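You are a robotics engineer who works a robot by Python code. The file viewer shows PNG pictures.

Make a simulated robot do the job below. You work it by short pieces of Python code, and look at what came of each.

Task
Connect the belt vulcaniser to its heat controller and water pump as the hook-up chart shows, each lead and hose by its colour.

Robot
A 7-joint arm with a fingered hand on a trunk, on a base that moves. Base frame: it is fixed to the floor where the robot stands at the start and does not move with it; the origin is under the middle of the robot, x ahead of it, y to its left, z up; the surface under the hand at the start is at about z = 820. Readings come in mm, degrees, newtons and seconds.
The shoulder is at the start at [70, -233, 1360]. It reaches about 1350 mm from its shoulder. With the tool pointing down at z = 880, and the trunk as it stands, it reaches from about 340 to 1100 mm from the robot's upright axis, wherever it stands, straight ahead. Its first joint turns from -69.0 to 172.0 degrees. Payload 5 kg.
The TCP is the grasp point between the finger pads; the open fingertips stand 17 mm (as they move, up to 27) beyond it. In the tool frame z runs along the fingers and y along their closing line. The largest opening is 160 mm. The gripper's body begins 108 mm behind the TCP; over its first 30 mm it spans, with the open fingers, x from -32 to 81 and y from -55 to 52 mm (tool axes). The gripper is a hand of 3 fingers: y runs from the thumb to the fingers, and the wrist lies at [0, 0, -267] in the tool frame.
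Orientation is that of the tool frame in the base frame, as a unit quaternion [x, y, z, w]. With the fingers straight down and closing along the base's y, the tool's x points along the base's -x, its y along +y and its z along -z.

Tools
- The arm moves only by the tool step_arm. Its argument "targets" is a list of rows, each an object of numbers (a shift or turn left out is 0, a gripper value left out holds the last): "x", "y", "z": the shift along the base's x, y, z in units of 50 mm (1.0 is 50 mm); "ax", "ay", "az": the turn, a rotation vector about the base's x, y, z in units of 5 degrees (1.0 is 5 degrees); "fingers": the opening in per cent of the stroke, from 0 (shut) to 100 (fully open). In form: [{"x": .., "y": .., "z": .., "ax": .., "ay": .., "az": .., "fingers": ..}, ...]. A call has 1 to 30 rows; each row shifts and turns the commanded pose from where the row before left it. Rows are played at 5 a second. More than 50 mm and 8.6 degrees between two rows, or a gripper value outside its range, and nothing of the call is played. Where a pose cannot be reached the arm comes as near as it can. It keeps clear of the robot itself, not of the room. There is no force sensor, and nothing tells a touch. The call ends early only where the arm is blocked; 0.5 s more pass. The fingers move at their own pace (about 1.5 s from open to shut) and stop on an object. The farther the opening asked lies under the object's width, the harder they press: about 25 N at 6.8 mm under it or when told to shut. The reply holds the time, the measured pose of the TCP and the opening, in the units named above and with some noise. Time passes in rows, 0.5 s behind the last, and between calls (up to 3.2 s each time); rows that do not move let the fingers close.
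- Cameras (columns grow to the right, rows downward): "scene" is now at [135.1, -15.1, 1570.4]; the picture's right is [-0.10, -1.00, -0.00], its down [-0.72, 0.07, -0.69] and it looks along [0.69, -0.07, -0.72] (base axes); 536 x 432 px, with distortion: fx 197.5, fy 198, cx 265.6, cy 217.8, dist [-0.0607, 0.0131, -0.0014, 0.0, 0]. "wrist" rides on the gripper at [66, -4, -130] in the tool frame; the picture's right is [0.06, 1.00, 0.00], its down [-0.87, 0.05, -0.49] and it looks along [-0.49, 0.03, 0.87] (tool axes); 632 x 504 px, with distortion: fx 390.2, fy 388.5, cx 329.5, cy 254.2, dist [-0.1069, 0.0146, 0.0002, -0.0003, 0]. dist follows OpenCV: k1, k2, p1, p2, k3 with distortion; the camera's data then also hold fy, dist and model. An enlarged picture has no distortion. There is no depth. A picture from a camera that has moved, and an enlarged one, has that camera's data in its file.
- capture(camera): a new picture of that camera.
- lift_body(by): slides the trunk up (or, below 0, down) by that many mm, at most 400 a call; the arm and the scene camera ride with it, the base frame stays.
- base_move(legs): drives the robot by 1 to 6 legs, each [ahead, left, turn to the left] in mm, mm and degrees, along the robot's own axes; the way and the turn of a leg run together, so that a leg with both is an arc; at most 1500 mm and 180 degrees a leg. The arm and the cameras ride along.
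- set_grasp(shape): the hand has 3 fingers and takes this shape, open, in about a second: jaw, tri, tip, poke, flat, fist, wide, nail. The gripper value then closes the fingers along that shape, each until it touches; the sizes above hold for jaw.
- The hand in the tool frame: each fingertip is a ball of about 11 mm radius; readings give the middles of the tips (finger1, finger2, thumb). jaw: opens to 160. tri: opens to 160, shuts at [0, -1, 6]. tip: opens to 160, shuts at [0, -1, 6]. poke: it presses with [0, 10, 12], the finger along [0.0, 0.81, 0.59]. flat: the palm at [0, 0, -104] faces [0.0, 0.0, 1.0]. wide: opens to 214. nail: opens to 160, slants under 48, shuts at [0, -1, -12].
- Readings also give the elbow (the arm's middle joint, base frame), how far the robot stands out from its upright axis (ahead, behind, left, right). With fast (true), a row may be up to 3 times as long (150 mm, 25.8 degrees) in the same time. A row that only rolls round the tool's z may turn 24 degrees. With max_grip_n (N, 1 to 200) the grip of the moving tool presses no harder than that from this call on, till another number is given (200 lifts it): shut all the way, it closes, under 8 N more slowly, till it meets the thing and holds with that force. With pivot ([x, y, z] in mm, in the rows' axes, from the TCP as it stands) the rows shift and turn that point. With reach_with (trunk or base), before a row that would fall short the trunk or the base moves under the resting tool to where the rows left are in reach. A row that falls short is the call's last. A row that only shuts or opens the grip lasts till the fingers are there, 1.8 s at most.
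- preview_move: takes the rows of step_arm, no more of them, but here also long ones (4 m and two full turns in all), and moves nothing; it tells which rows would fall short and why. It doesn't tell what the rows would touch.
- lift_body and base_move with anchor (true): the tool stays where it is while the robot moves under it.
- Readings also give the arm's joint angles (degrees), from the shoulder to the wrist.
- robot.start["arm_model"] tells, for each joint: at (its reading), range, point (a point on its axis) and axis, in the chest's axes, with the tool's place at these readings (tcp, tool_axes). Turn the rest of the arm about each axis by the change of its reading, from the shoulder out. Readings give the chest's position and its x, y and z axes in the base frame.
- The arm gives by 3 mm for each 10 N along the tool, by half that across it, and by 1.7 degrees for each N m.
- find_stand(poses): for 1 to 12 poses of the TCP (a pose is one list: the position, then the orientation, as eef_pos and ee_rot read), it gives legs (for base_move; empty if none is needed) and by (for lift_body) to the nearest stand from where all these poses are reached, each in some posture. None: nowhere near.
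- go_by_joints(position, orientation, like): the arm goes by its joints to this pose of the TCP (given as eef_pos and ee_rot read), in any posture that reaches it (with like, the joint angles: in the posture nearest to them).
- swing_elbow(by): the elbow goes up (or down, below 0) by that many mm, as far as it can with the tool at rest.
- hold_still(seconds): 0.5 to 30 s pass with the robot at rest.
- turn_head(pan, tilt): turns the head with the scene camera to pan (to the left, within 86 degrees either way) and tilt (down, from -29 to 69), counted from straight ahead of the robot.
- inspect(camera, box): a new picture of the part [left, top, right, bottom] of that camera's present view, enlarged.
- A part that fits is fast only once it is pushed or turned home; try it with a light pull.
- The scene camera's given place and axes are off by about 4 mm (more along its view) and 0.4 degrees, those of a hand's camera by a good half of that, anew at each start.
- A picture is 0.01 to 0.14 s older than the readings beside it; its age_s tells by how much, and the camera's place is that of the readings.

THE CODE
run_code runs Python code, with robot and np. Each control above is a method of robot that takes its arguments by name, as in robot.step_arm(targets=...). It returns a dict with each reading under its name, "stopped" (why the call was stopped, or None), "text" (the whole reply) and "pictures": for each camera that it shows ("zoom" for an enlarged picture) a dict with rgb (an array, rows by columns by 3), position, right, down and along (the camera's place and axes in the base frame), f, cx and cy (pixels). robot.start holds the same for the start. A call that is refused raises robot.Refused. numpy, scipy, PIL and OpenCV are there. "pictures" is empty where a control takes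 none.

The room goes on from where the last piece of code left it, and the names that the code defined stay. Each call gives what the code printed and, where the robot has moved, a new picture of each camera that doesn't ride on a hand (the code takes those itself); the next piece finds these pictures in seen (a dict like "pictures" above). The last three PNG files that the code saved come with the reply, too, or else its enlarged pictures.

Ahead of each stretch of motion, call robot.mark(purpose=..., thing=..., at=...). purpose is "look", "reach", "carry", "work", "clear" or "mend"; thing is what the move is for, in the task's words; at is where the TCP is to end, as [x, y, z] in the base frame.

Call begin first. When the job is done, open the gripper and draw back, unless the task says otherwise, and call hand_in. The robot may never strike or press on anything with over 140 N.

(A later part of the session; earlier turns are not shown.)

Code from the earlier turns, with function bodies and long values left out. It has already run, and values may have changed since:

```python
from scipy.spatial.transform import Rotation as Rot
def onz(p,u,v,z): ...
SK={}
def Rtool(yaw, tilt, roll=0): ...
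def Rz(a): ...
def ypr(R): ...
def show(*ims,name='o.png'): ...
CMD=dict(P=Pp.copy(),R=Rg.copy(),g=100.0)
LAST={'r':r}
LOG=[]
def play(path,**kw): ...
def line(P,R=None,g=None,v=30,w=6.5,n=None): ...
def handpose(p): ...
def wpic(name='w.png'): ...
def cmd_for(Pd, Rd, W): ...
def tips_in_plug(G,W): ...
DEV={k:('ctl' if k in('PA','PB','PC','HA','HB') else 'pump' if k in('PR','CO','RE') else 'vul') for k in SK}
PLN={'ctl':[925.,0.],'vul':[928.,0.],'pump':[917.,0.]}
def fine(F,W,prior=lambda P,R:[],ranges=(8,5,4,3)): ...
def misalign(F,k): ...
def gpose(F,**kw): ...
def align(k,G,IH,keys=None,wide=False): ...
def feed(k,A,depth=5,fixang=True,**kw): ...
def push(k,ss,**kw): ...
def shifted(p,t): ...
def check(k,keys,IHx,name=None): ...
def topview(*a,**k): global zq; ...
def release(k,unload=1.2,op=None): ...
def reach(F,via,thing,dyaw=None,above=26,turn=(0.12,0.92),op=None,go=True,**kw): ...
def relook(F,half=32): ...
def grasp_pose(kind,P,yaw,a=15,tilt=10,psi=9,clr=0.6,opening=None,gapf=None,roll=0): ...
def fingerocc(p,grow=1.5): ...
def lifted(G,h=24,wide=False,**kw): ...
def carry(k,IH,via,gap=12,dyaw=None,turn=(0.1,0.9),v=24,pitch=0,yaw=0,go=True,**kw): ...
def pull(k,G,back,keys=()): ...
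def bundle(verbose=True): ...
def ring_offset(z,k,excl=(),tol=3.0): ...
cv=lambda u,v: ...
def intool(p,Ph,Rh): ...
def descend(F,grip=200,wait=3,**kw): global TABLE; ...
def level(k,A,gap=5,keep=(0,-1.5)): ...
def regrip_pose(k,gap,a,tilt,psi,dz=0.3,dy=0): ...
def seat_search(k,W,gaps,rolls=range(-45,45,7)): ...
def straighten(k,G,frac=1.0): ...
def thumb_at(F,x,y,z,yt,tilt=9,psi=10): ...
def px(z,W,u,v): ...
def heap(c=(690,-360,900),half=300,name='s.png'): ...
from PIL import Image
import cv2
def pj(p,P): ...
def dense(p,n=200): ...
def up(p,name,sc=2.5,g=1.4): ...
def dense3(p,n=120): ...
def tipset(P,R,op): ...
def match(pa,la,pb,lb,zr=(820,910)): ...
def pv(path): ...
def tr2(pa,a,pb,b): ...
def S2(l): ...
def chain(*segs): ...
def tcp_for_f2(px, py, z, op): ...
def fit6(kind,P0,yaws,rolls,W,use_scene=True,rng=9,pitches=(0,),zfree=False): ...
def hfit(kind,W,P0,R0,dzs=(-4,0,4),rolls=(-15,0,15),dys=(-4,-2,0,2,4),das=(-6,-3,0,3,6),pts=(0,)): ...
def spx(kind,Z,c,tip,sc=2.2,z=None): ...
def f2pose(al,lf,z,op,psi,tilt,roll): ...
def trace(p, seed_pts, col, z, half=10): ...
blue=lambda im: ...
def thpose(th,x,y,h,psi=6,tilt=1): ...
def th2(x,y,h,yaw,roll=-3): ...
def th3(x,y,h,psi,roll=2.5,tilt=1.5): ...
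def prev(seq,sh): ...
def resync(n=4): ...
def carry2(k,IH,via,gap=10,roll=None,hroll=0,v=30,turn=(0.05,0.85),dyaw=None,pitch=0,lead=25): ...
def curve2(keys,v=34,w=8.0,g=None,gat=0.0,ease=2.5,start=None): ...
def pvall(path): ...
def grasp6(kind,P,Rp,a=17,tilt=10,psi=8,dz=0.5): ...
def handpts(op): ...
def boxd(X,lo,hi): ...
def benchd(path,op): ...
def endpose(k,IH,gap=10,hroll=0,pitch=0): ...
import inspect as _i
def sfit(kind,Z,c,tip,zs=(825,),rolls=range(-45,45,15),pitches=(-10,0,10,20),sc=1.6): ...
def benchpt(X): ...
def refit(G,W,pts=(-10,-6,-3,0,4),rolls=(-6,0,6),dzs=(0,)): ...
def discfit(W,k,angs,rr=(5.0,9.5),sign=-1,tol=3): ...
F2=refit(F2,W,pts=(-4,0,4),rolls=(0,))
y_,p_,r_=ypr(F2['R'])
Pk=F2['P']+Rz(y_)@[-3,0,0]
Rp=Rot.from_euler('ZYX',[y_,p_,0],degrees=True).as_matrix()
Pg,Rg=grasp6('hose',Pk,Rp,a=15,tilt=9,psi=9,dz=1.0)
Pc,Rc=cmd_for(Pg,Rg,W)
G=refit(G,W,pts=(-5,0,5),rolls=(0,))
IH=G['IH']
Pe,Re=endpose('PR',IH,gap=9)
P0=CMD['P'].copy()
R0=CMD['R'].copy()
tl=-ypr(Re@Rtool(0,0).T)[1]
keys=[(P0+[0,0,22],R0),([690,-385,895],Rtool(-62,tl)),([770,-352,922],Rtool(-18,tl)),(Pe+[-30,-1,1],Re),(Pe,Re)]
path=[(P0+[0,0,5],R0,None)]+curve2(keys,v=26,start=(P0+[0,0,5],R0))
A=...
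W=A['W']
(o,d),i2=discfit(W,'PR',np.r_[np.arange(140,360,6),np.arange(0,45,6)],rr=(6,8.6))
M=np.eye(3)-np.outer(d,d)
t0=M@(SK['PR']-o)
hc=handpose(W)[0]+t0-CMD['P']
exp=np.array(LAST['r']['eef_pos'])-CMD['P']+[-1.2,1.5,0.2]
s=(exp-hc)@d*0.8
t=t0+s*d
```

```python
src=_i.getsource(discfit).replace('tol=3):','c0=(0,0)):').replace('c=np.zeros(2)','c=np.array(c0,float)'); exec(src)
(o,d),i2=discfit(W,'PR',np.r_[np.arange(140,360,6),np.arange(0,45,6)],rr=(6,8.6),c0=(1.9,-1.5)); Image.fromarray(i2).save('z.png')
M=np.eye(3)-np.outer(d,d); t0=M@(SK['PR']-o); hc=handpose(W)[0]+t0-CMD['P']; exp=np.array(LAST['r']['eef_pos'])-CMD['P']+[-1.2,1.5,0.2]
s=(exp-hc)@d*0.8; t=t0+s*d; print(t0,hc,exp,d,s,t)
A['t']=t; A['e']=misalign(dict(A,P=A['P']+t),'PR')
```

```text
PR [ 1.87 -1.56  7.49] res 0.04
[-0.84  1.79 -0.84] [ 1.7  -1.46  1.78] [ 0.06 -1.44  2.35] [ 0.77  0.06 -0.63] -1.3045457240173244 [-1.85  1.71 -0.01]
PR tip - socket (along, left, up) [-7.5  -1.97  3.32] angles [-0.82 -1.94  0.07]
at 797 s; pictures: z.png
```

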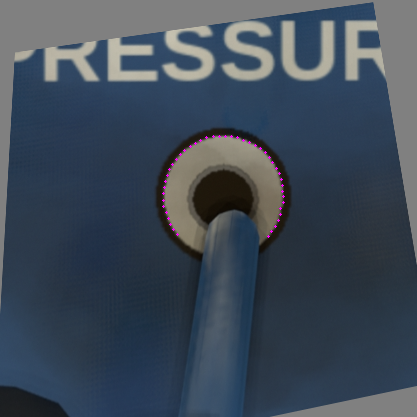

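```python
A['t']=t+np.array([0.4,0,-0.35]); A['e']=misalign(dict(A,P=A['P']+A['t']),'PR')
robot.mark(purpose='work',thing='black hose plug into PRESSURE',at=(CMD['P']+[40,2,-3]).tolist())
feed('PR',A,depth=14,max_grip_n=20)
C=check('PR',[],A['IH'])
```

```text
PR tip - socket (along, left, up) [-7.1  -1.96  2.97] angles [-0.82 -1.94  0.07]
correction [-0.04  1.86 -2.58] [0.01 0.44 0.12]
t 798.7 stopped None pos [ 886.8 -335.6  919. ] err [ 0.71 -2.28  0.64] [ 0.09 -0.4  -0.36] w 10.9 q [85.1, 59.2, -110.6, 75.2, -58.0, 2.0, 10.8] tips [[15.2, 16.9, -10.1], [-15.0, 14.5, -11.7], [0.8, -18.9, -13.6]]
PR face of plug - socket [-17.28   1.22  -1.47] angles [-1.14 -7.36 -0.77] rms 1.18 n 212
ring [ 0.64 -0.08] score 0.37 120 t [-0.    0.79 -0.5 ] -> [-0.08  0.15 -0.36]
PR face of plug - socket [-18.74   0.98  -0.89] angles [ 0.5  -1.38  2.37] rms 1.08 n 214
hand - cmd [ 0.38 -1.16 -0.02] tips [[-20.0, 16.1, -2.8], [9.9, 17.6, 1.8], [-1.7, -17.5, 3.5]]
at 799 s; pictures: scene, o.png
```

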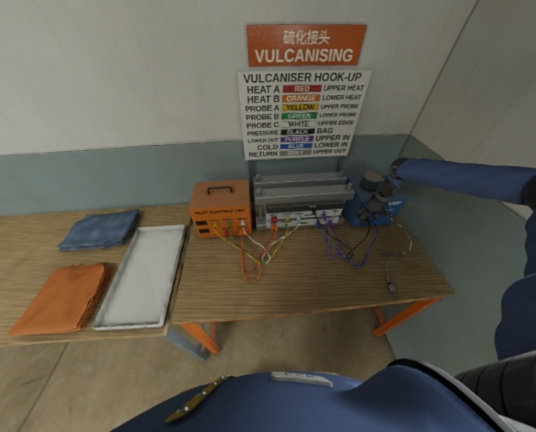

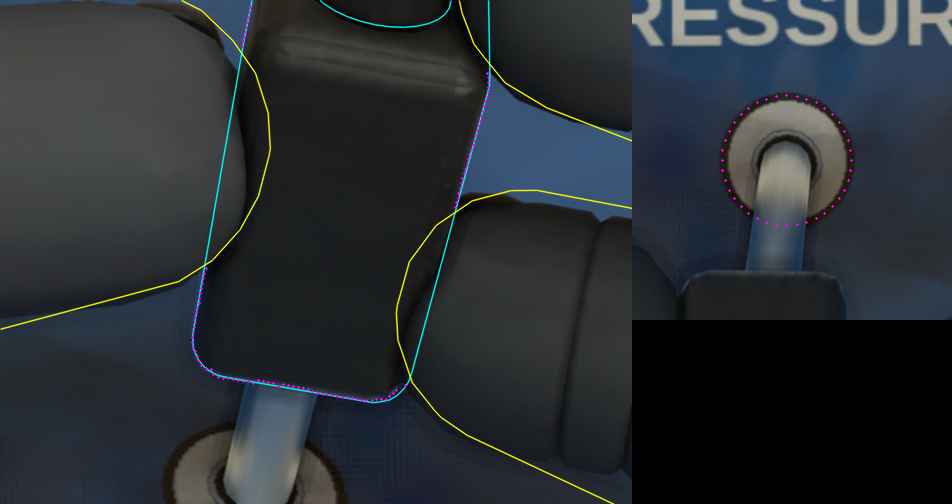

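```python
P0=CMD['P'].copy(); n=Rz(PLN[DEV['PR']][1])[:,0]; R0=CMD['R']
off=np.array([0,-0.3,0.9])
play([(P0+off+n*s,R0,None) for s in (3.5,7.5,11,13.5)],max_grip_n=25)
C=check('PR',[],C['IH'])
```

```text
t 799.8 stopped None pos [ 896.5 -336.1  920.6] err [-3.09 -2.21  1.34] [ 0.09 -0.4  -0.36] w 10.6 q [84.9, 58.0, -110.5, 73.1, -58.3, 2.8, 10.1] tips [[15.2, 16.9, -10.1], [-15.0, 14.5, -11.7], [0.8, -18.9, -13.6]]
PR face of plug - socket [-6.91  1.17 -0.98] angles [0.64 0.26 2.09] rms 0.99 n 213
ring [0.96 0.96] score 0.37 71 t [ 0.    0.88 -0.65] -> [-0.62 -0.14 -0.98]
PR face of plug - socket [-7.44  0.2  -1.43] angles [0.73 0.83 2.36] rms 0.92 n 214
hand - cmd [-3.13 -1.66 -0.4 ] tips [[-21.2, 16.2, -3.2], [8.5, 17.7, 2.6], [-3.1, -17.4, 3.8]]
at 800 s; pictures: scene, o.png
```

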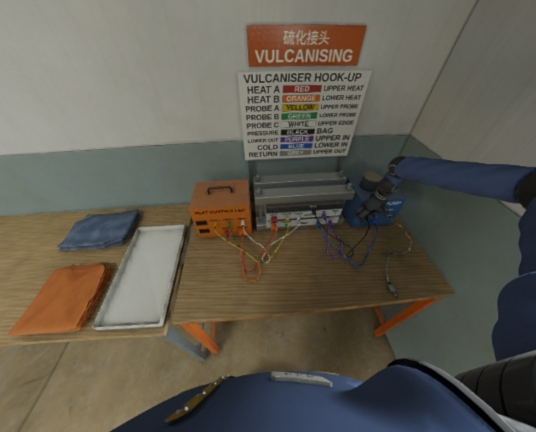

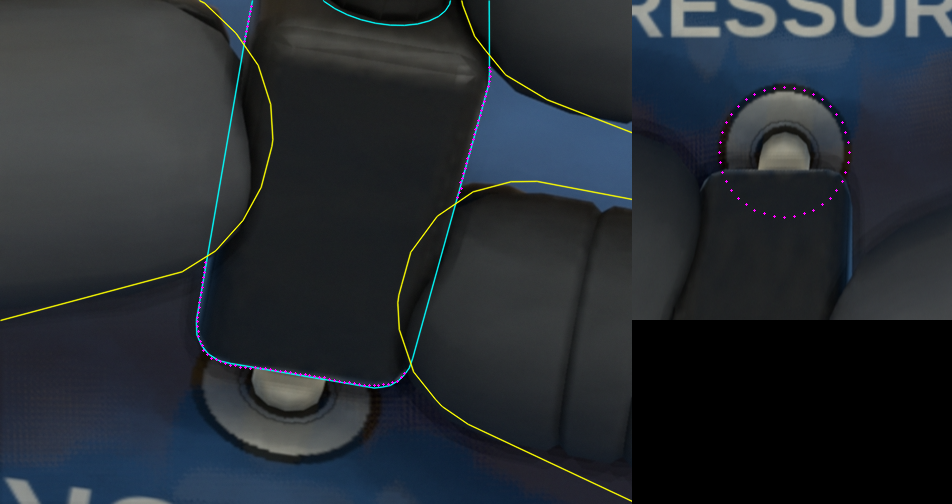

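```python
Z=heap([915,-337,990],60,'h.png'); W=wpic()
Ph,Rh=handpose(W); print(Ph,ypr(Rh@Rtool(0,0).T))
H=handpts(11); H[:16,2]-=np.array([18,12,5,0]*4); X=H@Rh.T+Ph; print(np.c_[H,X].round()[np.argsort(-X[:,0])[:10]])
print([l for l in LOG[-1].split('\n') if 'stands' in l])
```

```text
[ 898.45 -335.35  919.47] [ 6.65 -7.25  0.04]
[[ -48.    0. -130.  929. -332. 1054.]
 [ -48.    0. -158.  926. -332. 1082.]
 [ -35.  -57. -110.  926. -390. 1033.]
 [ -28.   28.   -6.  922. -305.  929.]
 [ -50.    0. -230.  919. -333. 1154.]
 [ -35.  -57. -167.  919. -391. 1090.]
 [ -28.   44.  -30.  917. -289.  953.]
 [ -16.  -28.   -6.  917. -362.  927.]
 [ -16.  -75.  -53.  916. -409.  974.]
 [ -16.  -42.  -30.  915. -375.  951.]]
['stands out: [853.0, 280.0, 280.0, 787.0]']
at 800 s; pictures: h.png, w.png
```

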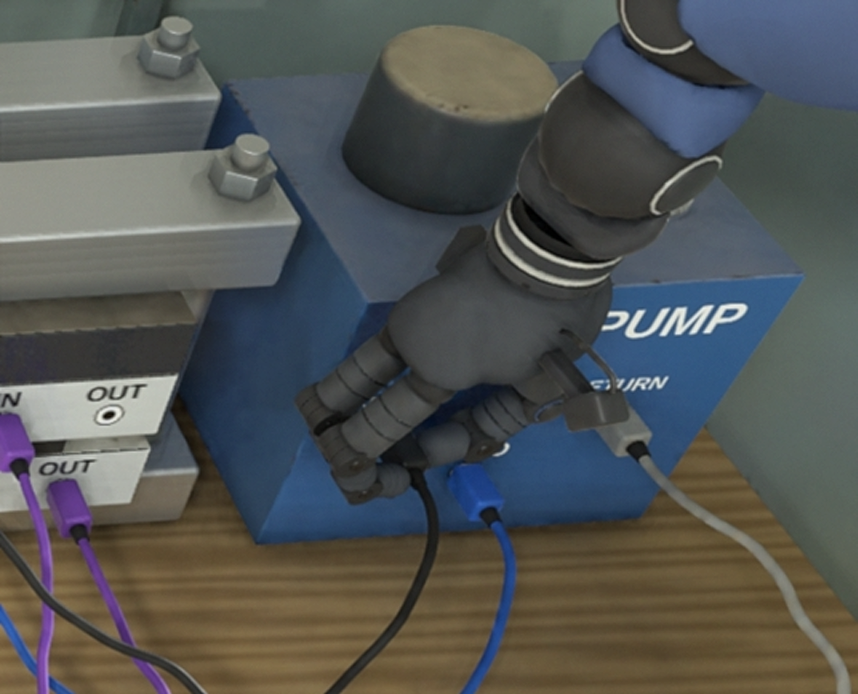

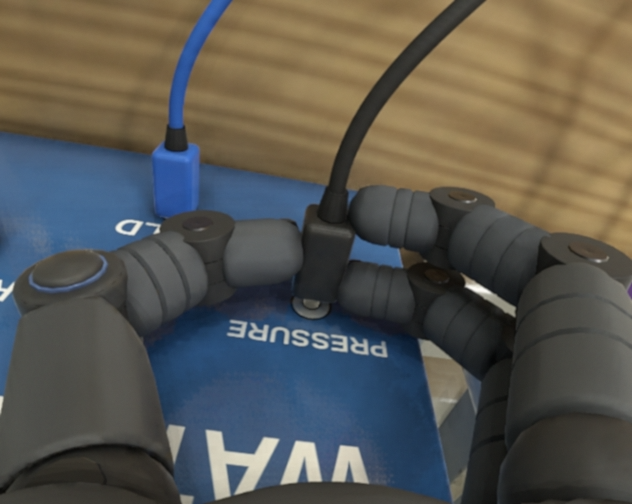

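```python
P0=CMD['P'].copy(); R0=CMD['R']; dz=np.array([0,0,0.6])
play([(P0-n*4+dz,R0,None),(P0-n*4+dz,R0,23/1.6),(P0-n*11+dz,R0,None),(P0-n*11+dz,R0,None),(P0-n*11+dz,R0,0),(P0-n*11+dz,R0,None)],max_grip_n=25)
IHn=(C['IH'][0]+handpose(C['W'])[1].T@(n*7),C['IH'][1])
C=check('PR',[],IHn)
```

```text
t 803.2 stopped None pos [ 892.4 -334.4  921.2] err [ 3.81 -0.73  1.34] [-0.01 -0.4  -0.59] w 8.9 q [85.0, 58.9, -110.2, 74.6, -58.4, 2.0, 10.6] tips [[14.7, 12.7, -11.8], [-15.0, 14.5, -11.7], [0.8, -18.9, -13.6]]
PR face of plug - socket [-6.16  0.81 -1.16] angles [0.04 1.36 0.58] rms 0.92 n 206
ring [0.48 0.56] score 0.4 63 t [-0.    1.07 -0.95] -> [-0.52  0.55 -0.99]
PR face of plug - socket [-6.7   0.28 -1.16] angles [0.12 1.4  0.52] rms 0.88 n 197
hand - cmd [ 3.05 -1.18  0.09] tips [[-26.1, 12.2, -0.5], [2.8, 17.9, 3.7], [-8.6, -17.3, 3.7]]
at 803 s; pictures: scene, o.png
```

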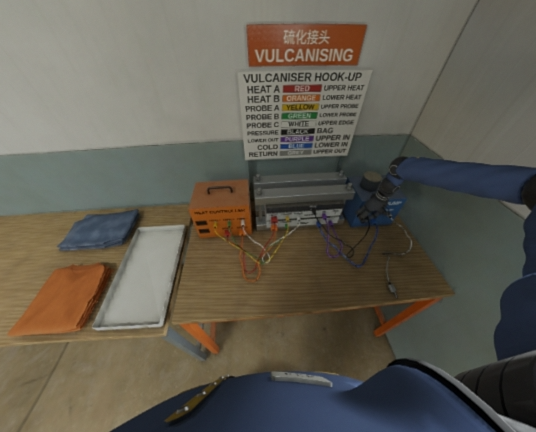

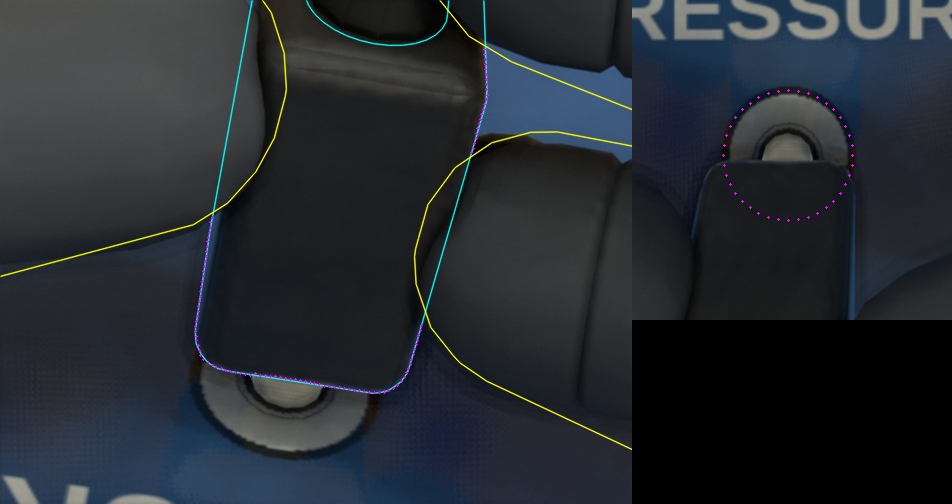

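```python
P0=CMD['P'].copy(); off=np.array([0,0,0.4])
play([(P0+off+n*s,CMD['R'],None) for s in (3.5,7,10,12.3,13.8,14.8)],max_grip_n=30)
C=check('PR',[],C['IH'])
```

```text
t 804.6 stopped None pos [ 900.3 -336.3  920.2] err [-3.09 -2.33 -0.06] [-0.01 -0.4  -0.59] w 8.6 q [84.7, 57.7, -110.0, 72.4, -58.6, 2.8, 9.9] tips [[14.7, 12.7, -11.8], [-15.0, 14.5, -11.7], [0.8, -18.9, -13.6]]
PR face of plug - socket [ 3.06  0.89 -0.27] angles [ 0.81 -1.46  0.47] rms 0.84 n 187
ring [ 4.16 -0.4 ] score 0.02 1 t [ 0.    1.75 -0.71] -> [ 0.    0.88 -0.36]
PR face of plug - socket [ 2.84  0.05 -0.79] angles [0.89 0.36 0.33] rms 0.65 n 186
hand - cmd [-2.06 -2.09  0.33] tips [[-25.8, 12.1, 0.6], [3.3, 17.4, 4.3], [-8.6, -17.6, 4.4]]
at 805 s; pictures: scene, o.png
```

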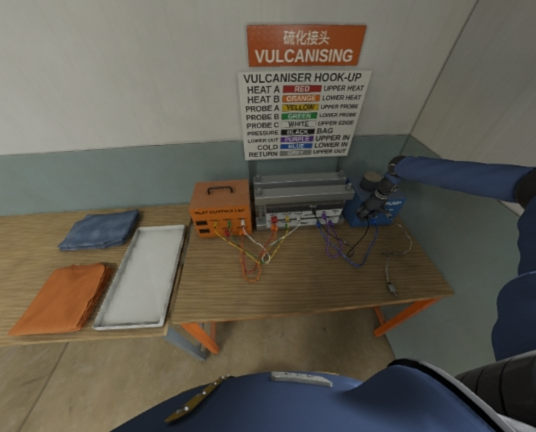

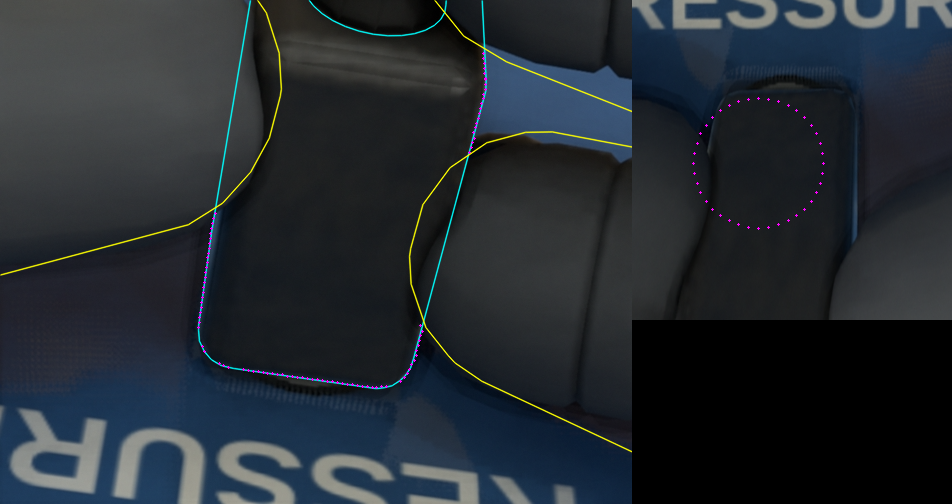

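```python
push('PR',(1.6,)); C1=check('PR',[],C['IH'])
C2=pull('PR',C1,8.8)
Image.fromarray(cv2.resize(np.clip(np.hstack([C['ring'][:160],C1['ring'][:160],C2['ring'][:160]])*2.0,0,255).astype(np.uint8),None,fx=1.5,fy=1.5)).save('z.png')
Z=heap([560,-360,825],120,'h.png')
```

```text
t 805.0 stopped None pos [ 900.5 -336.3  920.2] err [-4.49 -2.3  -0.06] [-0.13 -0.41 -0.48] w 8.6 q [84.7, 57.7, -110.0, 72.3, -58.6, 2.8, 9.9] tips [[14.7, 12.7, -11.8], [-15.0, 14.5, -11.7], [0.8, -18.9, -13.6]]
PR face of plug - socket [ 3.03  0.86 -0.29] angles [ 0.8  -1.37  0.5 ] rms 0.82 n 184
ring [3.2  2.24] score 0.03 2 t [ 0.    1.74 -0.7 ] -> [ 0.    0.87 -0.35]
PR face of plug - socket [ 3.3   0.02 -0.13] angles [ 0.8  -1.58  0.23] rms 0.74 n 187
hand - cmd [-3.47 -2.1   0.31] tips [[-26.0, 12.1, 1.4], [3.1, 17.4, 4.1], [-8.7, -17.6, 4.6]]
t 805.7 stopped None pos [ 898.8 -336.7  921.3] err [ 2.61 -2.88  1.04] [ 0.   -0.63 -0.59] w 8.5 q [84.7, 58.2, -109.8, 73.2, -58.5, 2.4, 10.1] tips [[14.7, 12.7, -11.8], [-15.0, 14.5, -11.7], [0.8, -18.9, -13.6]]
PR face of plug - socket [ 2.61  1.03 -1.24] angles [0.07 0.22 0.61] rms 0.92 n 189
ring [0.88 1.92] score 0.27 13 t [-0.    0.86 -0.19] -> [ 0.    0.43 -0.1 ]
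PR face of plug - socket [ 2.65  0.6  -1.21] angles [0.08 0.4  0.55] rms 0.85 n 186
hand - cmd [ 4.88 -0.91 -0.28] tips [[-26.0, 12.2, 0.3], [2.9, 17.9, 4.1], [-8.5, -17.3, 4.3]]
at 806 s; pictures: scene, o.png, z.png, h.png
```

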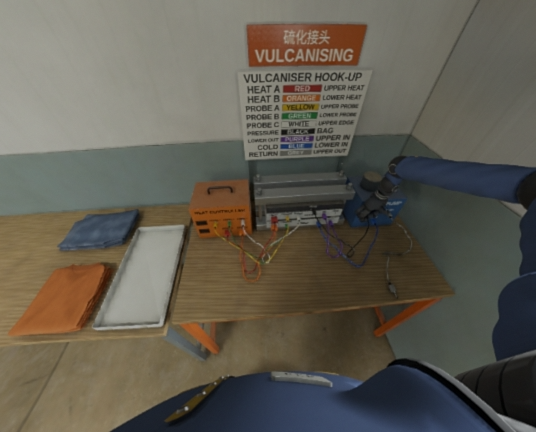

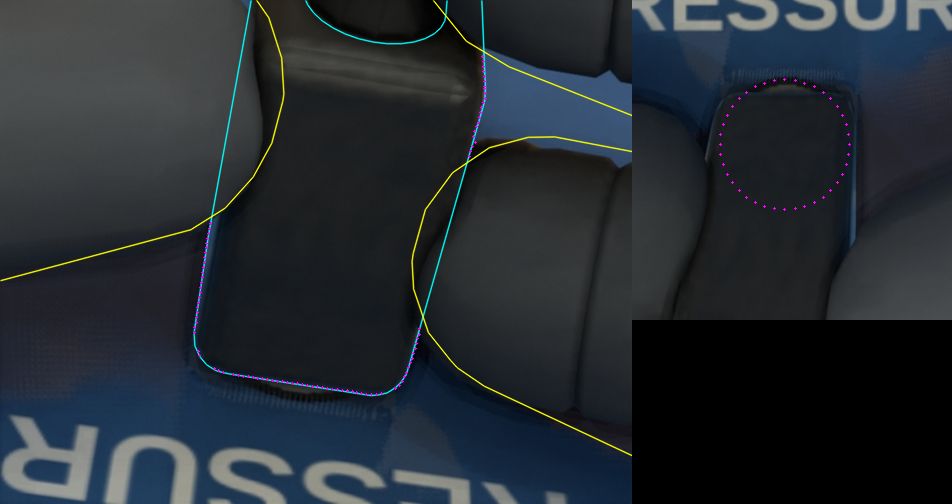

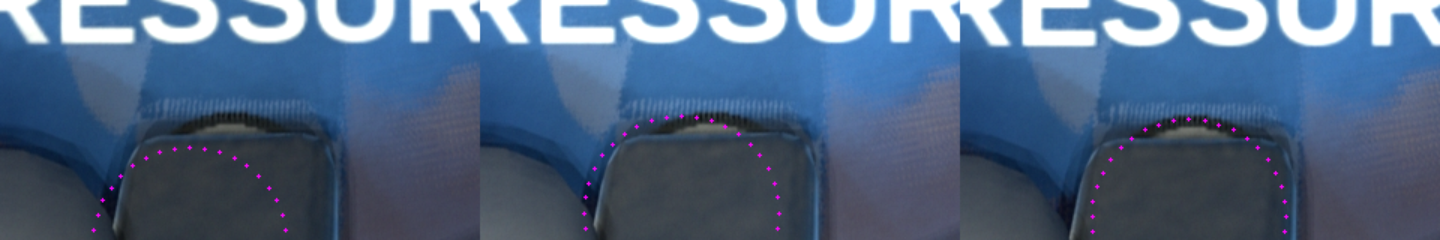

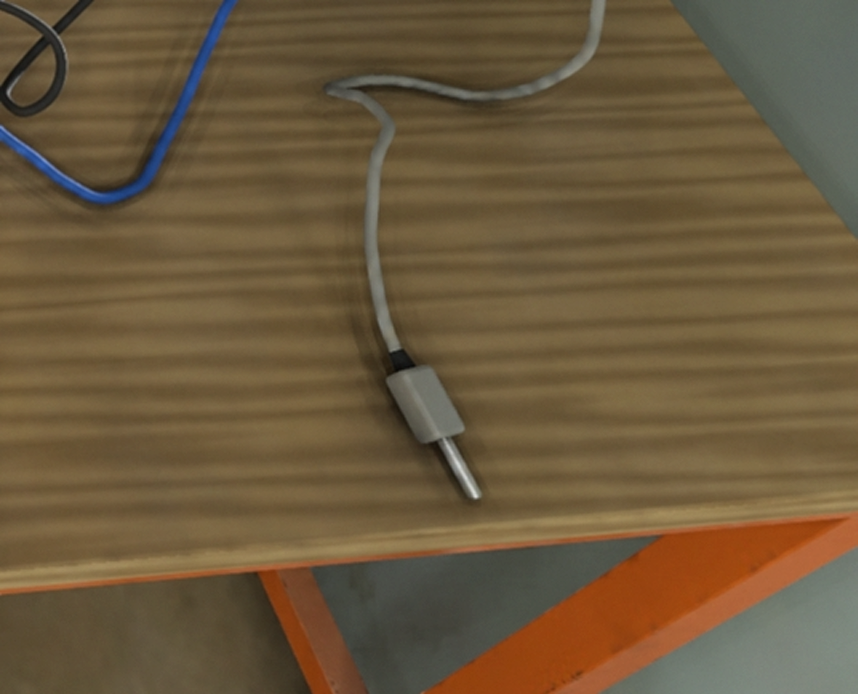

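```python
GB=spx('hose',Z,(426,404),(477,497),sc=1.6)
Pg,Rg=gpose(GB); yg=ypr(Rg@Rtool(0,0).T)[0]%360; print(Pg,yg)
P0=CMD['P']+n*1.8; R0=CMD['R']
def mk(Pg,Rg):
    keys=[(P0+[-2,0,24],R0),(P0+[-45,2,50],Rtool(14,7)),([740,-325,990],Rtool(72,6)),([620,-328,955],Rtool(135,5)),(Pg+[10,0,66],Rg),(Pg+[0,0,22],Rg)]
    return curve2(keys,v=34,g=28/1.6,gat=.4,start=(P0,R0))
path=mk(Pg,Rg); pvall(path+[(Pg,Rg,None)])
```

```text
guess [ 533.15 -338.69  828.8 ] 179
scene hose [ 533.75 -338.09  828.81] 178.6 rms 0.34
[ 543.02 -337.77  820.35] 186.5654804782598
29 1 every row is in reach
at 806 s; pictures: scene, f.png
```

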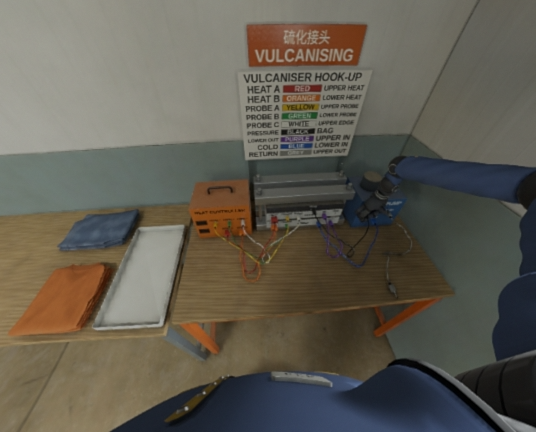

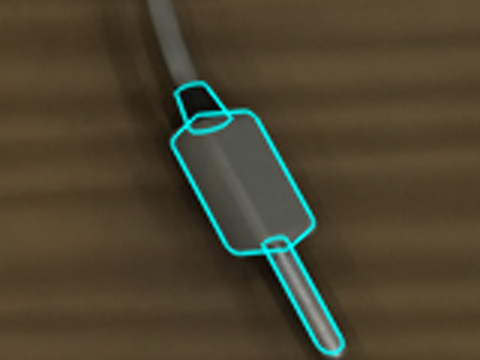

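```python
release('PR',unload=1.8,op=28)
play(path[:5],max_grip_n=200)
Wb=wpic('wb.png')
robot.mark(purpose='reach',thing='free plug of the grey hose',at=Pg.tolist())
play(path[5:])
W=wpic(); F=fit6('hose',GB['P'],(172,178,184),(0,),W,use_scene=False,rng=6); print(tips_in_plug(F,W).round(1), LAST['r']['elbow'])
```

```text
t 806.9 stopped None pos [ 900.8 -334.8  920.6] err [ 2.81 -0.94  0.34] [ 0.08 -0.4  -0.24] w 28.5 q [84.7, 58.0, -109.8, 72.9, -58.6, 2.6, 9.8] tips [[14.8, 25.1, -12.0], [-14.6, 24.8, -11.5], [-0.3, -26.7, -13.4]]
t 808.5 stopped None pos [ 823.2 -331.5  981. ] err [ 1.76 -1.67  2.67] [-0.05 -0.29 -0.08] w 29.1 q [91.3, 67.1, -111.5, 86.9, -62.7, 1.8, -6.9] tips [[14.8, 25.1, -12.0], [-14.6, 24.8, -11.5], [0.4, -26.1, -12.3]]
t 813.6 stopped None pos [ 543.8 -342.1  844.4] err [ 0.78 -4.33  2.05] [ 0.34  0.76 -0.38] w 29.1 q [86.4, 79.1, -125.0, 104.5, -58.0, -8.1, -163.3] tips [[14.8, 25.1, -12.0], [-14.6, 24.8, -11.5], [0.4, -26.1, -12.3]]
fit6 [ 534.58 -335.3   833.06] [-172.96   12.36   -0.23] rms 0.52 score 8.9
[[-28.5  31.7  14.9]
 [ -0.4  31.1  23.5]
 [-15.7 -19.6  19.7]] [272.6, -477.9, 1468.6]
at 814 s; pictures: scene, wb.png, w.png, o.png
```

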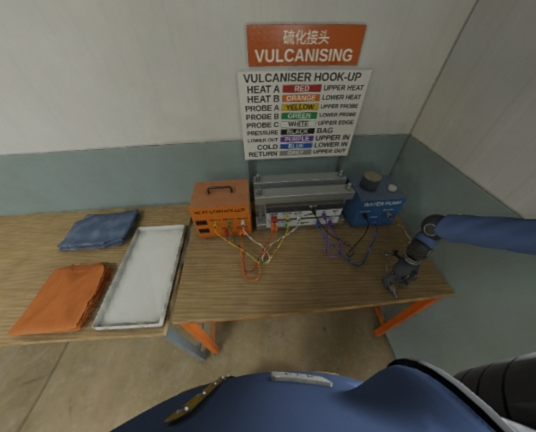

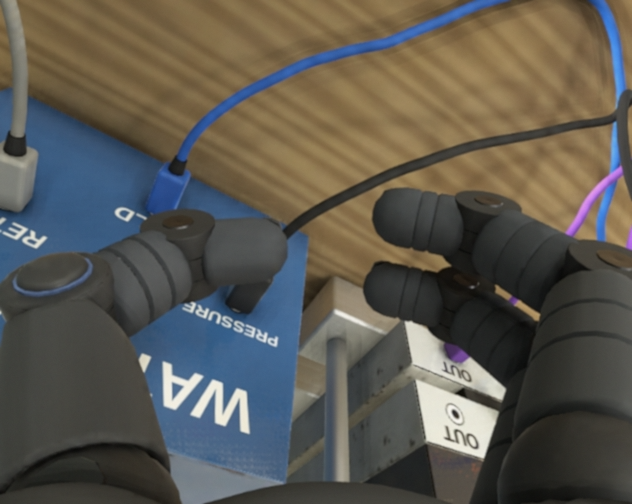

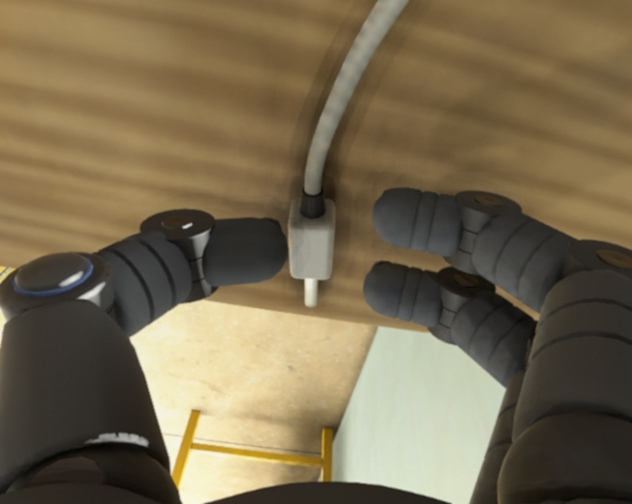

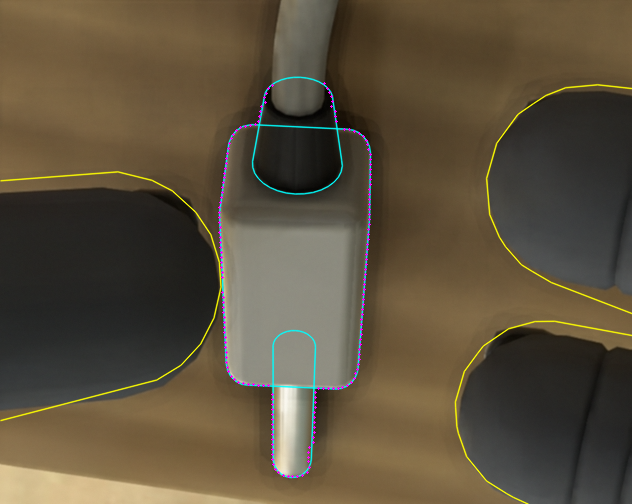

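```python
F=fine(F,W); v=np.array(W['position'])-F['P']; v/=np.linalg.norm(v); y_,p_,r_=ypr(F['R'])
zc=820+17*np.sin(np.radians(p_))+9*np.cos(np.radians(p_))-0.2; Pk=F['P']+v*np.clip((zc-F['P'][2])/v[2],-.6,.6); print(Pk,zc)
Rp=Rot.from_euler('ZYX',[y_,p_,0],degrees=True).as_matrix(); Pg,Rg=grasp6('hose',Pk,Rp,a=15,tilt=7.5,psi=7,dz=1.0)
tp=np.array([[15,24,-11],[-15,24,-11],[0,-26,-13]])@Rg.T+Pg; print(ypr(Rg@Rtool(0,0).T),tp.round(1))
Pc,Rc=cmd_for(Pg,Rg,W); Pc=Pc-Rg[:,1]*1.5; P0=CMD['P'].copy(); d=Pc-P0; print(d); rs=line(Pc,Rg,n=3)
path=[(P0+d*[min(1,s*2.6),min(1,s*2.6),s*s**.3],rs[min(i,2)][1],None) for i,s in enumerate((.2,.5,.8,1))]
if pv(path):
    play(path)
    W=wpic(); F2=fine(F,W,ranges=(14,10,6,4,3)); print(tips_in_plug(F2,W).round(1)); show(F2['im'])
```

```text
fine hose P [ 534.3  -335.36  832.64] ypr [-172.85   12.12   -0.24] rms 0.6 n 409
[ 533.99 -335.38  832.17] 832.1689281387916
[-165.89    4.53    1.47] [[ 564.3 -353.2  836.2]
 [ 535.3 -360.5  833.8]
 [ 537.6 -308.3  835.7]]
[  0.15   8.38 -19.97]
every row is in reach
t 815.5 stopped None pos [ 545.8 -330.9  824.4] err [ 2.63 -1.51  2.02] [ 0.17  0.57 -0.48] w 29.1 q [102.1, 80.3, -147.8, 109.1, -41.3, -13.8, -171.8] tips [[14.8, 25.1, -12.0], [-14.6, 24.8, -11.5], [0.4, -26.1, -12.3]]
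fine hose P [ 532.91 -335.27  832.53] ypr [-172.86   11.92   -0.16] rms 0.61 n 426
[[-29.2  19.2  -1.3]
 [ -0.1  22.2   2.1]
 [ -9.1 -30.    0.9]]
at 815 s; pictures: scene, w.png, o.png
```

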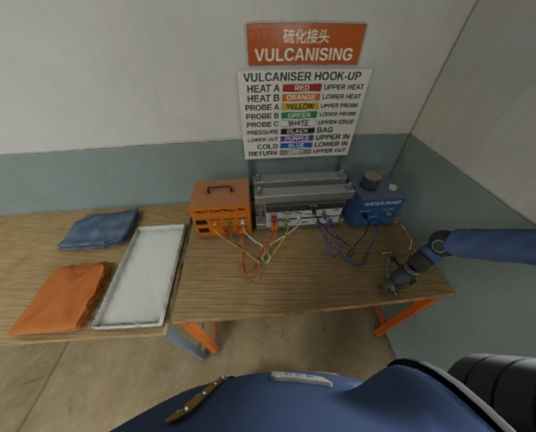

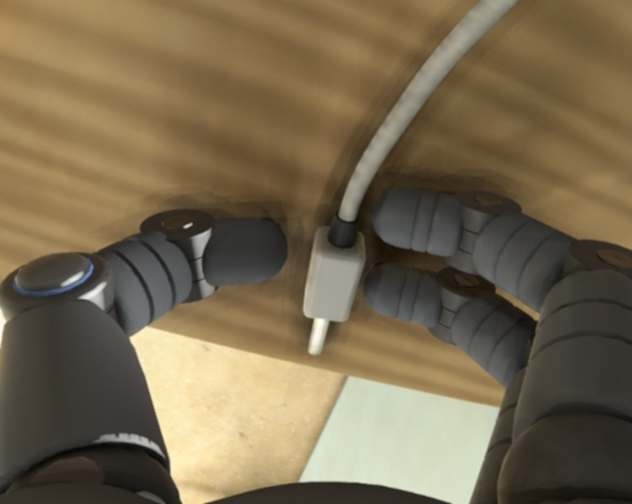

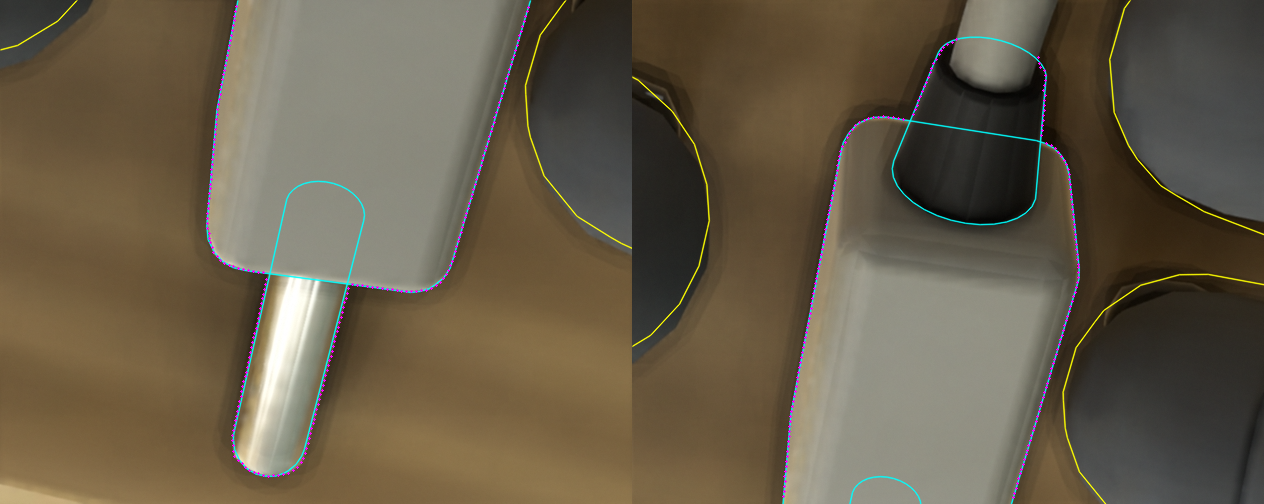

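```python
Pc=CMD['P']+F2['R']@[1.5,3.8,1.2]
play([(Pc,CMD['R'],None),(Pc,CMD['R'],0),(Pc,CMD['R'],None),(Pc,CMD['R'],None)],max_grip_n=15)
W=wpic(); G=hfit('hose',W,F2['P'],F2['R'],dzs=(-2,2),rolls=(0,),das=(-4,0,4),pts=(-5,0)); G=refit(G,W,pts=(-5,0,5),rolls=(0,))
IH=G['IH']; Pe,Re=endpose('UO',IH,gap=9)
```

```text
t 817.1 stopped None pos [ 544.9 -334.8  825.2] err [ 2.96 -1.42  1.96] [ 0.17  0.57 -0.48] w 11.2 q [102.1, 80.7, -147.6, 108.9, -41.5, -13.6, -172.2] tips [[15.6, 13.7, -12.3], [-15.5, 15.3, -12.3], [-0.4, -18.5, -14.2]]
fine hose P [ 532.13 -334.93  832.11] ypr [-173.83   12.5     0.01] rms 0.76 n 267
tips [[-28.6, 12.2, -1.2], [1.7, 17.8, 3.2], [-9.0, -17.7, 3.2]]
[(np.float32(11.1), 0.72), (np.float32(11.1), 0.72), (np.float32(11.1), 0.72)]
refit [ 532.15 -334.93  832.15] [-173.81   12.52   -0.02] tips [[-28.5, 12.2, -1.2], [1.8, 17.8, 3.2], [-9.0, -17.7, 3.2]]
hand [ 861.8 -160.5  941.5] [ 6.28 -8.29  0.12]
at 817 s; pictures: scene, w.png, o.png
```

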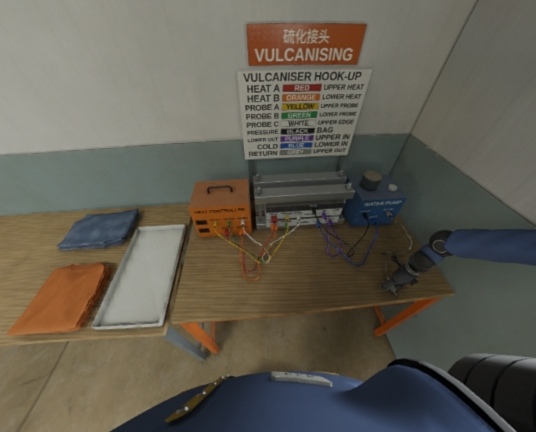

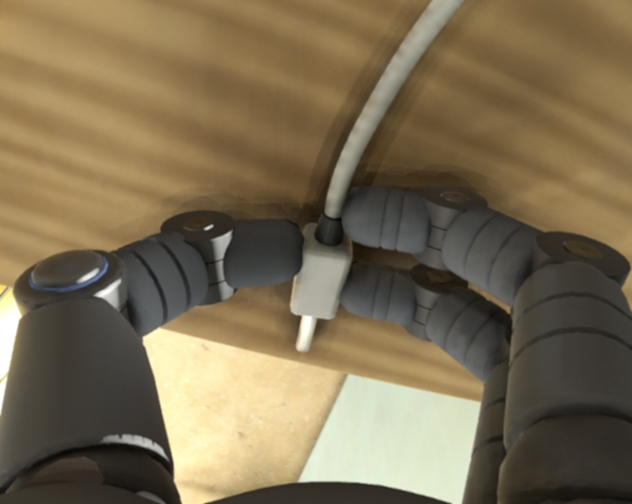

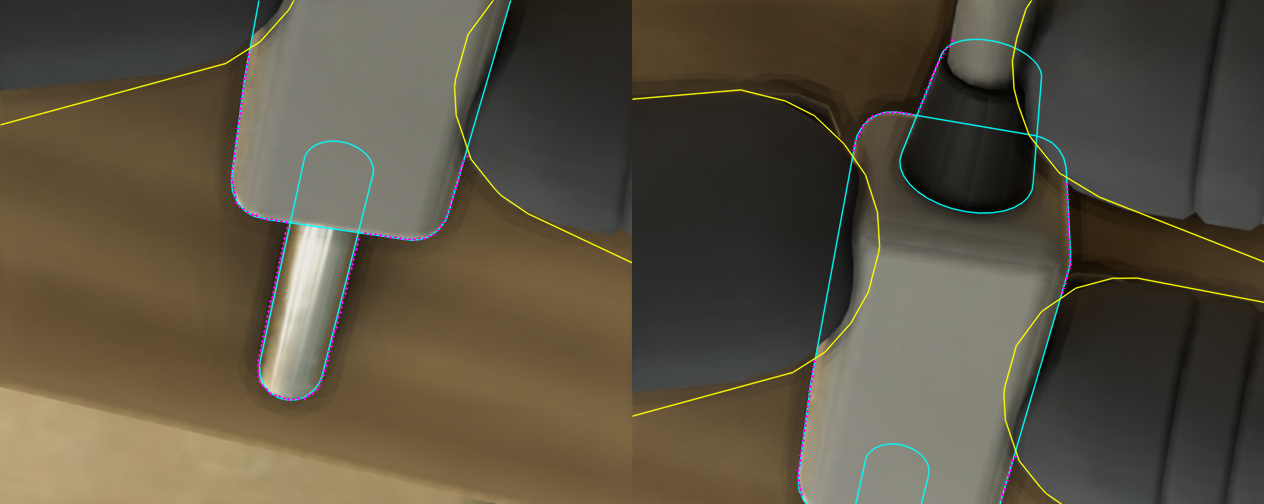

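```python
Ph,Rh=handpose(W)
def onx(u,v,x):
    o=np.array(W['position'],float); d=np.ravel(onz(W,u,v,800))-o; o=Rh.T@(o-Ph); d=Rh.T@d; return o+d*(x-o[0])/d[0]
dip=onx(455,197,27); pip=onx(583,250,28); print('f1 DIP',dip.round(1),'PIP',pip.round(1),'cap edges',onx(420,200,25).round(1),onx(487,200,25).round(1),'thumb',onx(199,227,13).round(1),onx(68,271,15).round(1))
tip=np.array(LAST['r']['fingertips'][0])
Pf=Pe+Rz(-1.13)[:,0]*41
for nm,x in (('f1',15),('f2',-15)):
    for dy in (0,5):
        segs=[np.array([x,tip[1]+dy+(1.5 if x<0 else 0),tip[2]]),np.array([x,dip[1]+dy,dip[2]]),np.array([x,pip[1]+dy*.6,pip[2]])]
        X=np.vstack([np.linspace(segs[0],segs[1],10),np.linspace(segs[1],segs[2],10)])@Re.T+Pf
        print(nm,dy,'DIP at',X[9].round(),'dist to UI plug',round(boxd(X,(895,-107,943),(929,-89,961)),1),'cord',round(boxd(X,(840,-102,945),(895,-94,957)),1))
```

```text
f1 DIP [ 27.  38. -22.] PIP [ 28.   60.7 -55.4] cap edges [ 25.   27.3 -21.4] [ 25.   50.7 -17.1] thumb [ 13.  -41.2 -24.7] [ 15.  -64.9 -56.8]
f1 0 DIP at [ 881. -126.  961.] dist to UI plug 22.3 cord 22.0
f1 5 DIP at [ 880. -121.  961.] dist to UI plug 19.8 cord 18.2
f2 0 DIP at [ 910. -122.  966.] dist to UI plug 15.3 cord 26.0
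f2 5 DIP at [ 910. -117.  966.] dist to UI plug 11.4 cord 22.7
at 817 s; pictures: none, as the robot has not moved
```

```python
Pe,Re=endpose('UO',IH,gap=9,hroll=8)
robot.mark(purpose='carry',thing='grey hose plug to UPPER OUT',at=Pe.tolist())
P0=CMD['P'].copy(); R0=CMD['R'].copy(); tl=-ypr(Re@Rtool(0,0).T)[1]
keys=[(P0+[1,0,22],Rz(-3)@R0),([575,-315,905],Rtool(152,tl)),([645,-270,955],Rtool(100,tl+4)),([735,-215,975],Rtool(45,tl+4,4)),(Pe+[-42,-10,10],Re),(Pe,Re)]
path=[(P0+[0,0,5],R0,None)]+curve2(keys,v=28,start=(P0+[0,0,5],R0))
if pvall(path):
    play(path,max_grip_n=15)
    A=align('UO',G,IH,keys=['UO'],wide=False)
    Z=heap([800,-230,900],250,'h.png')
```

```text
hand [ 861.8 -159.   941.7] [ 5.06 -9.24  8.16]
29 1 every row is in reach
t 823.3 stopped None pos [ 863.4 -159.5  943.3] err [ 1.58 -0.49  1.56] [ 0.23 -0.65 -0.22] w 10.8 q [82.7, 59.7, -103.7, 91.5, -57.7, -1.4, 25.2] tips [[15.6, 13.7, -12.3], [-15.5, 15.3, -12.3], [-0.4, -18.5, -14.2]]
reloc ['UO'] [-0.1   0.41 -0.03] res [0.0] sd [1.04 0.2  0.76]
fine hose P [ 874.37 -162.99  952.29] ypr [-0.93 -0.82  8.4 ] rms 0.87 n 262
shift in hand [-0.39  0.24  0.89] [ 0.22 -0.18 -0.47] tips [[-28.9, 12.1, -0.2], [1.4, 17.5, 4.1], [-9.6, -17.9, 3.9]]
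UO tip - socket (along, left, up) [-6.2  -0.75  0.85] angles [ 0.18 -0.82  8.4 ]
hand-cmd [ 2.41 -1.3   0.36]
at 823 s; pictures: scene, w.png, o.png, h.png
```

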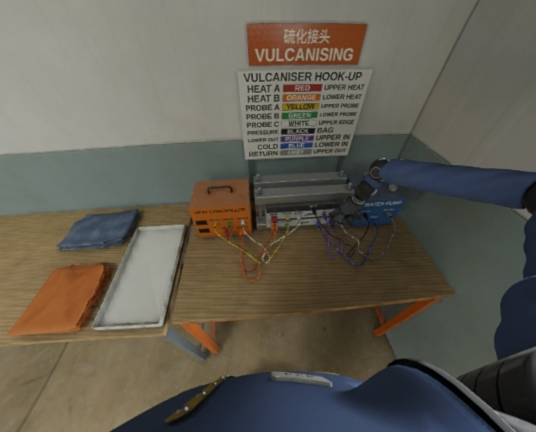

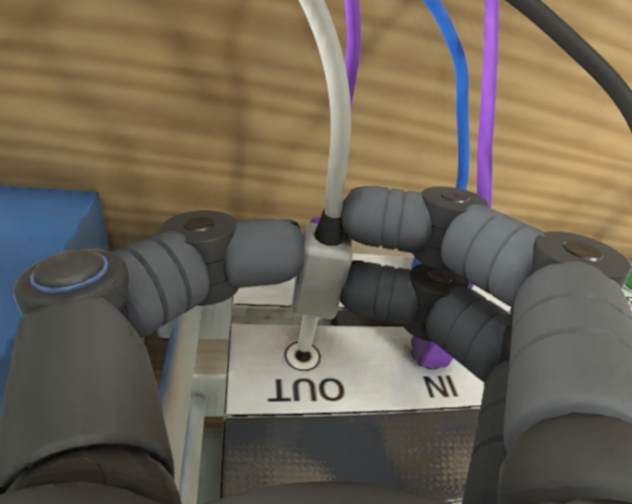

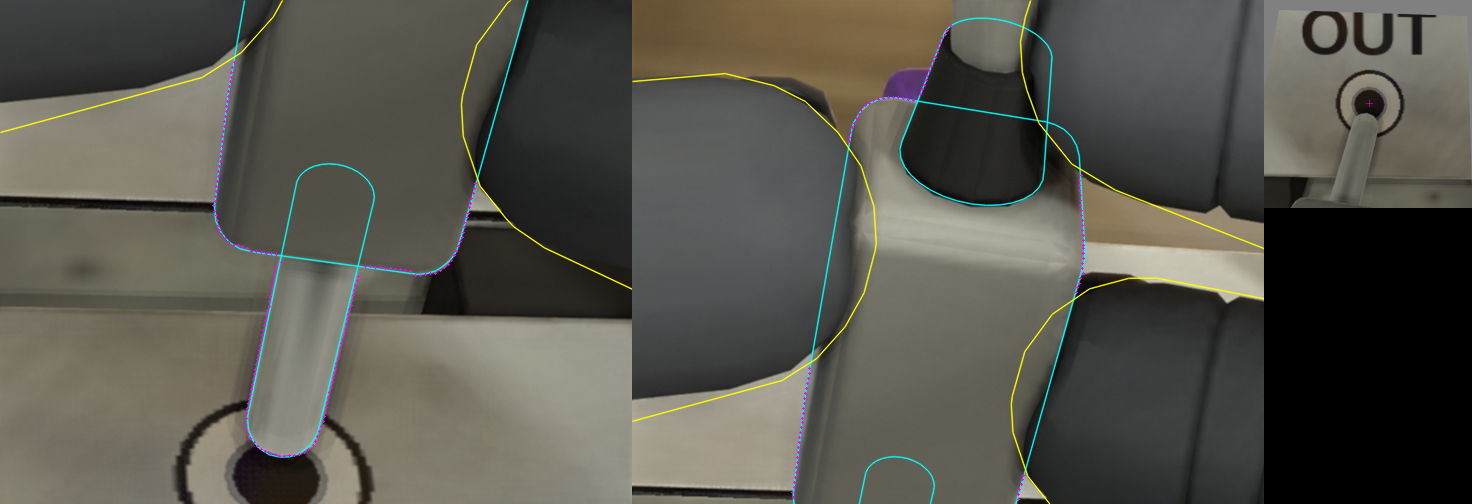

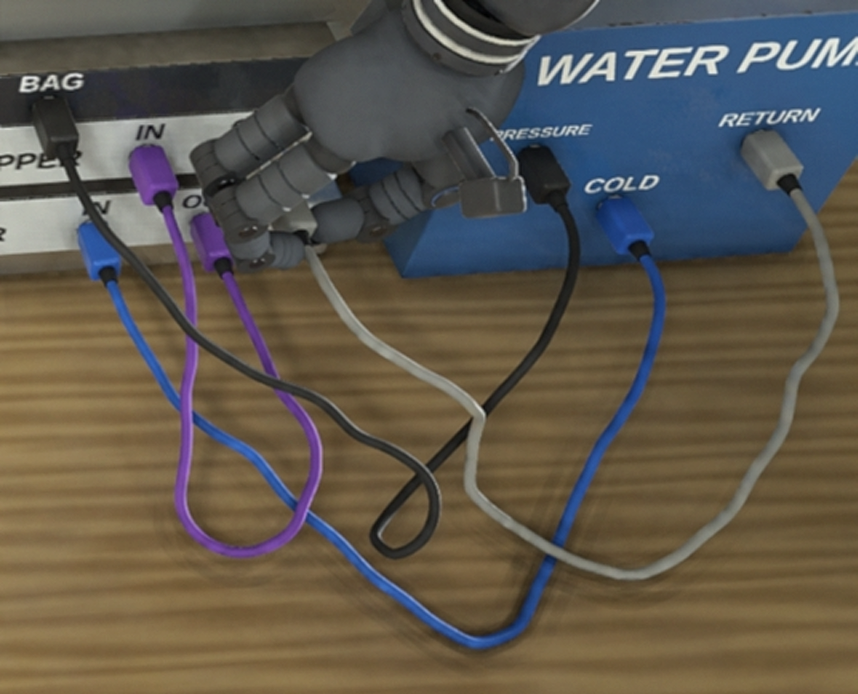

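```python
A['t']=A['t']+np.array([-0.55,-0.05,0.4]); A['e']=misalign(dict(A,P=A['P']+A['t']),'UO')
robot.mark(purpose='work',thing='grey hose plug into UPPER OUT',at=(CMD['P']+[42,0,-1]).tolist())
feed('UO',A,depth=15,max_grip_n=22)
C=check('UO',[],A['IH'])
```

```text
UO tip - socket (along, left, up) [-6.75 -0.81  1.25] angles [ 0.18 -0.82  8.4 ]
correction [ 0.02  0.81 -1.25] [ 0.  0. -0.]
t 825.4 stopped None pos [ 886.3 -160.9  940.4] err [ 2.72 -2.28 -0.09] [ 0.24 -0.77 -0.22] w 9.8 q [83.7, 57.6, -105.0, 88.3, -57.1, 0.2, 24.6] tips [[14.4, 13.1, -12.3], [-15.5, 15.3, -12.3], [0.2, -17.5, -14.2]]
UO face of plug - socket [-15.84   1.48  -1.01] angles [1.84 0.01 9.4 ] rms 1.15 n 195
ring [ 1.6  -0.56] score 0.47 104 t [-0.    0.91 -0.68] -> [ 0.23 -0.62 -0.34]
UO face of plug - socket [-15.42   0.02  -0.88] angles [1.87 0.07 9.4 ] rms 0.86 n 192
hand - cmd [ 1.99 -2.1   0.29] tips [[-26.9, 12.0, -1.1], [2.3, 17.1, 3.6], [-10.3, -17.1, 3.7]]
at 825 s; pictures: scene, o.png
```

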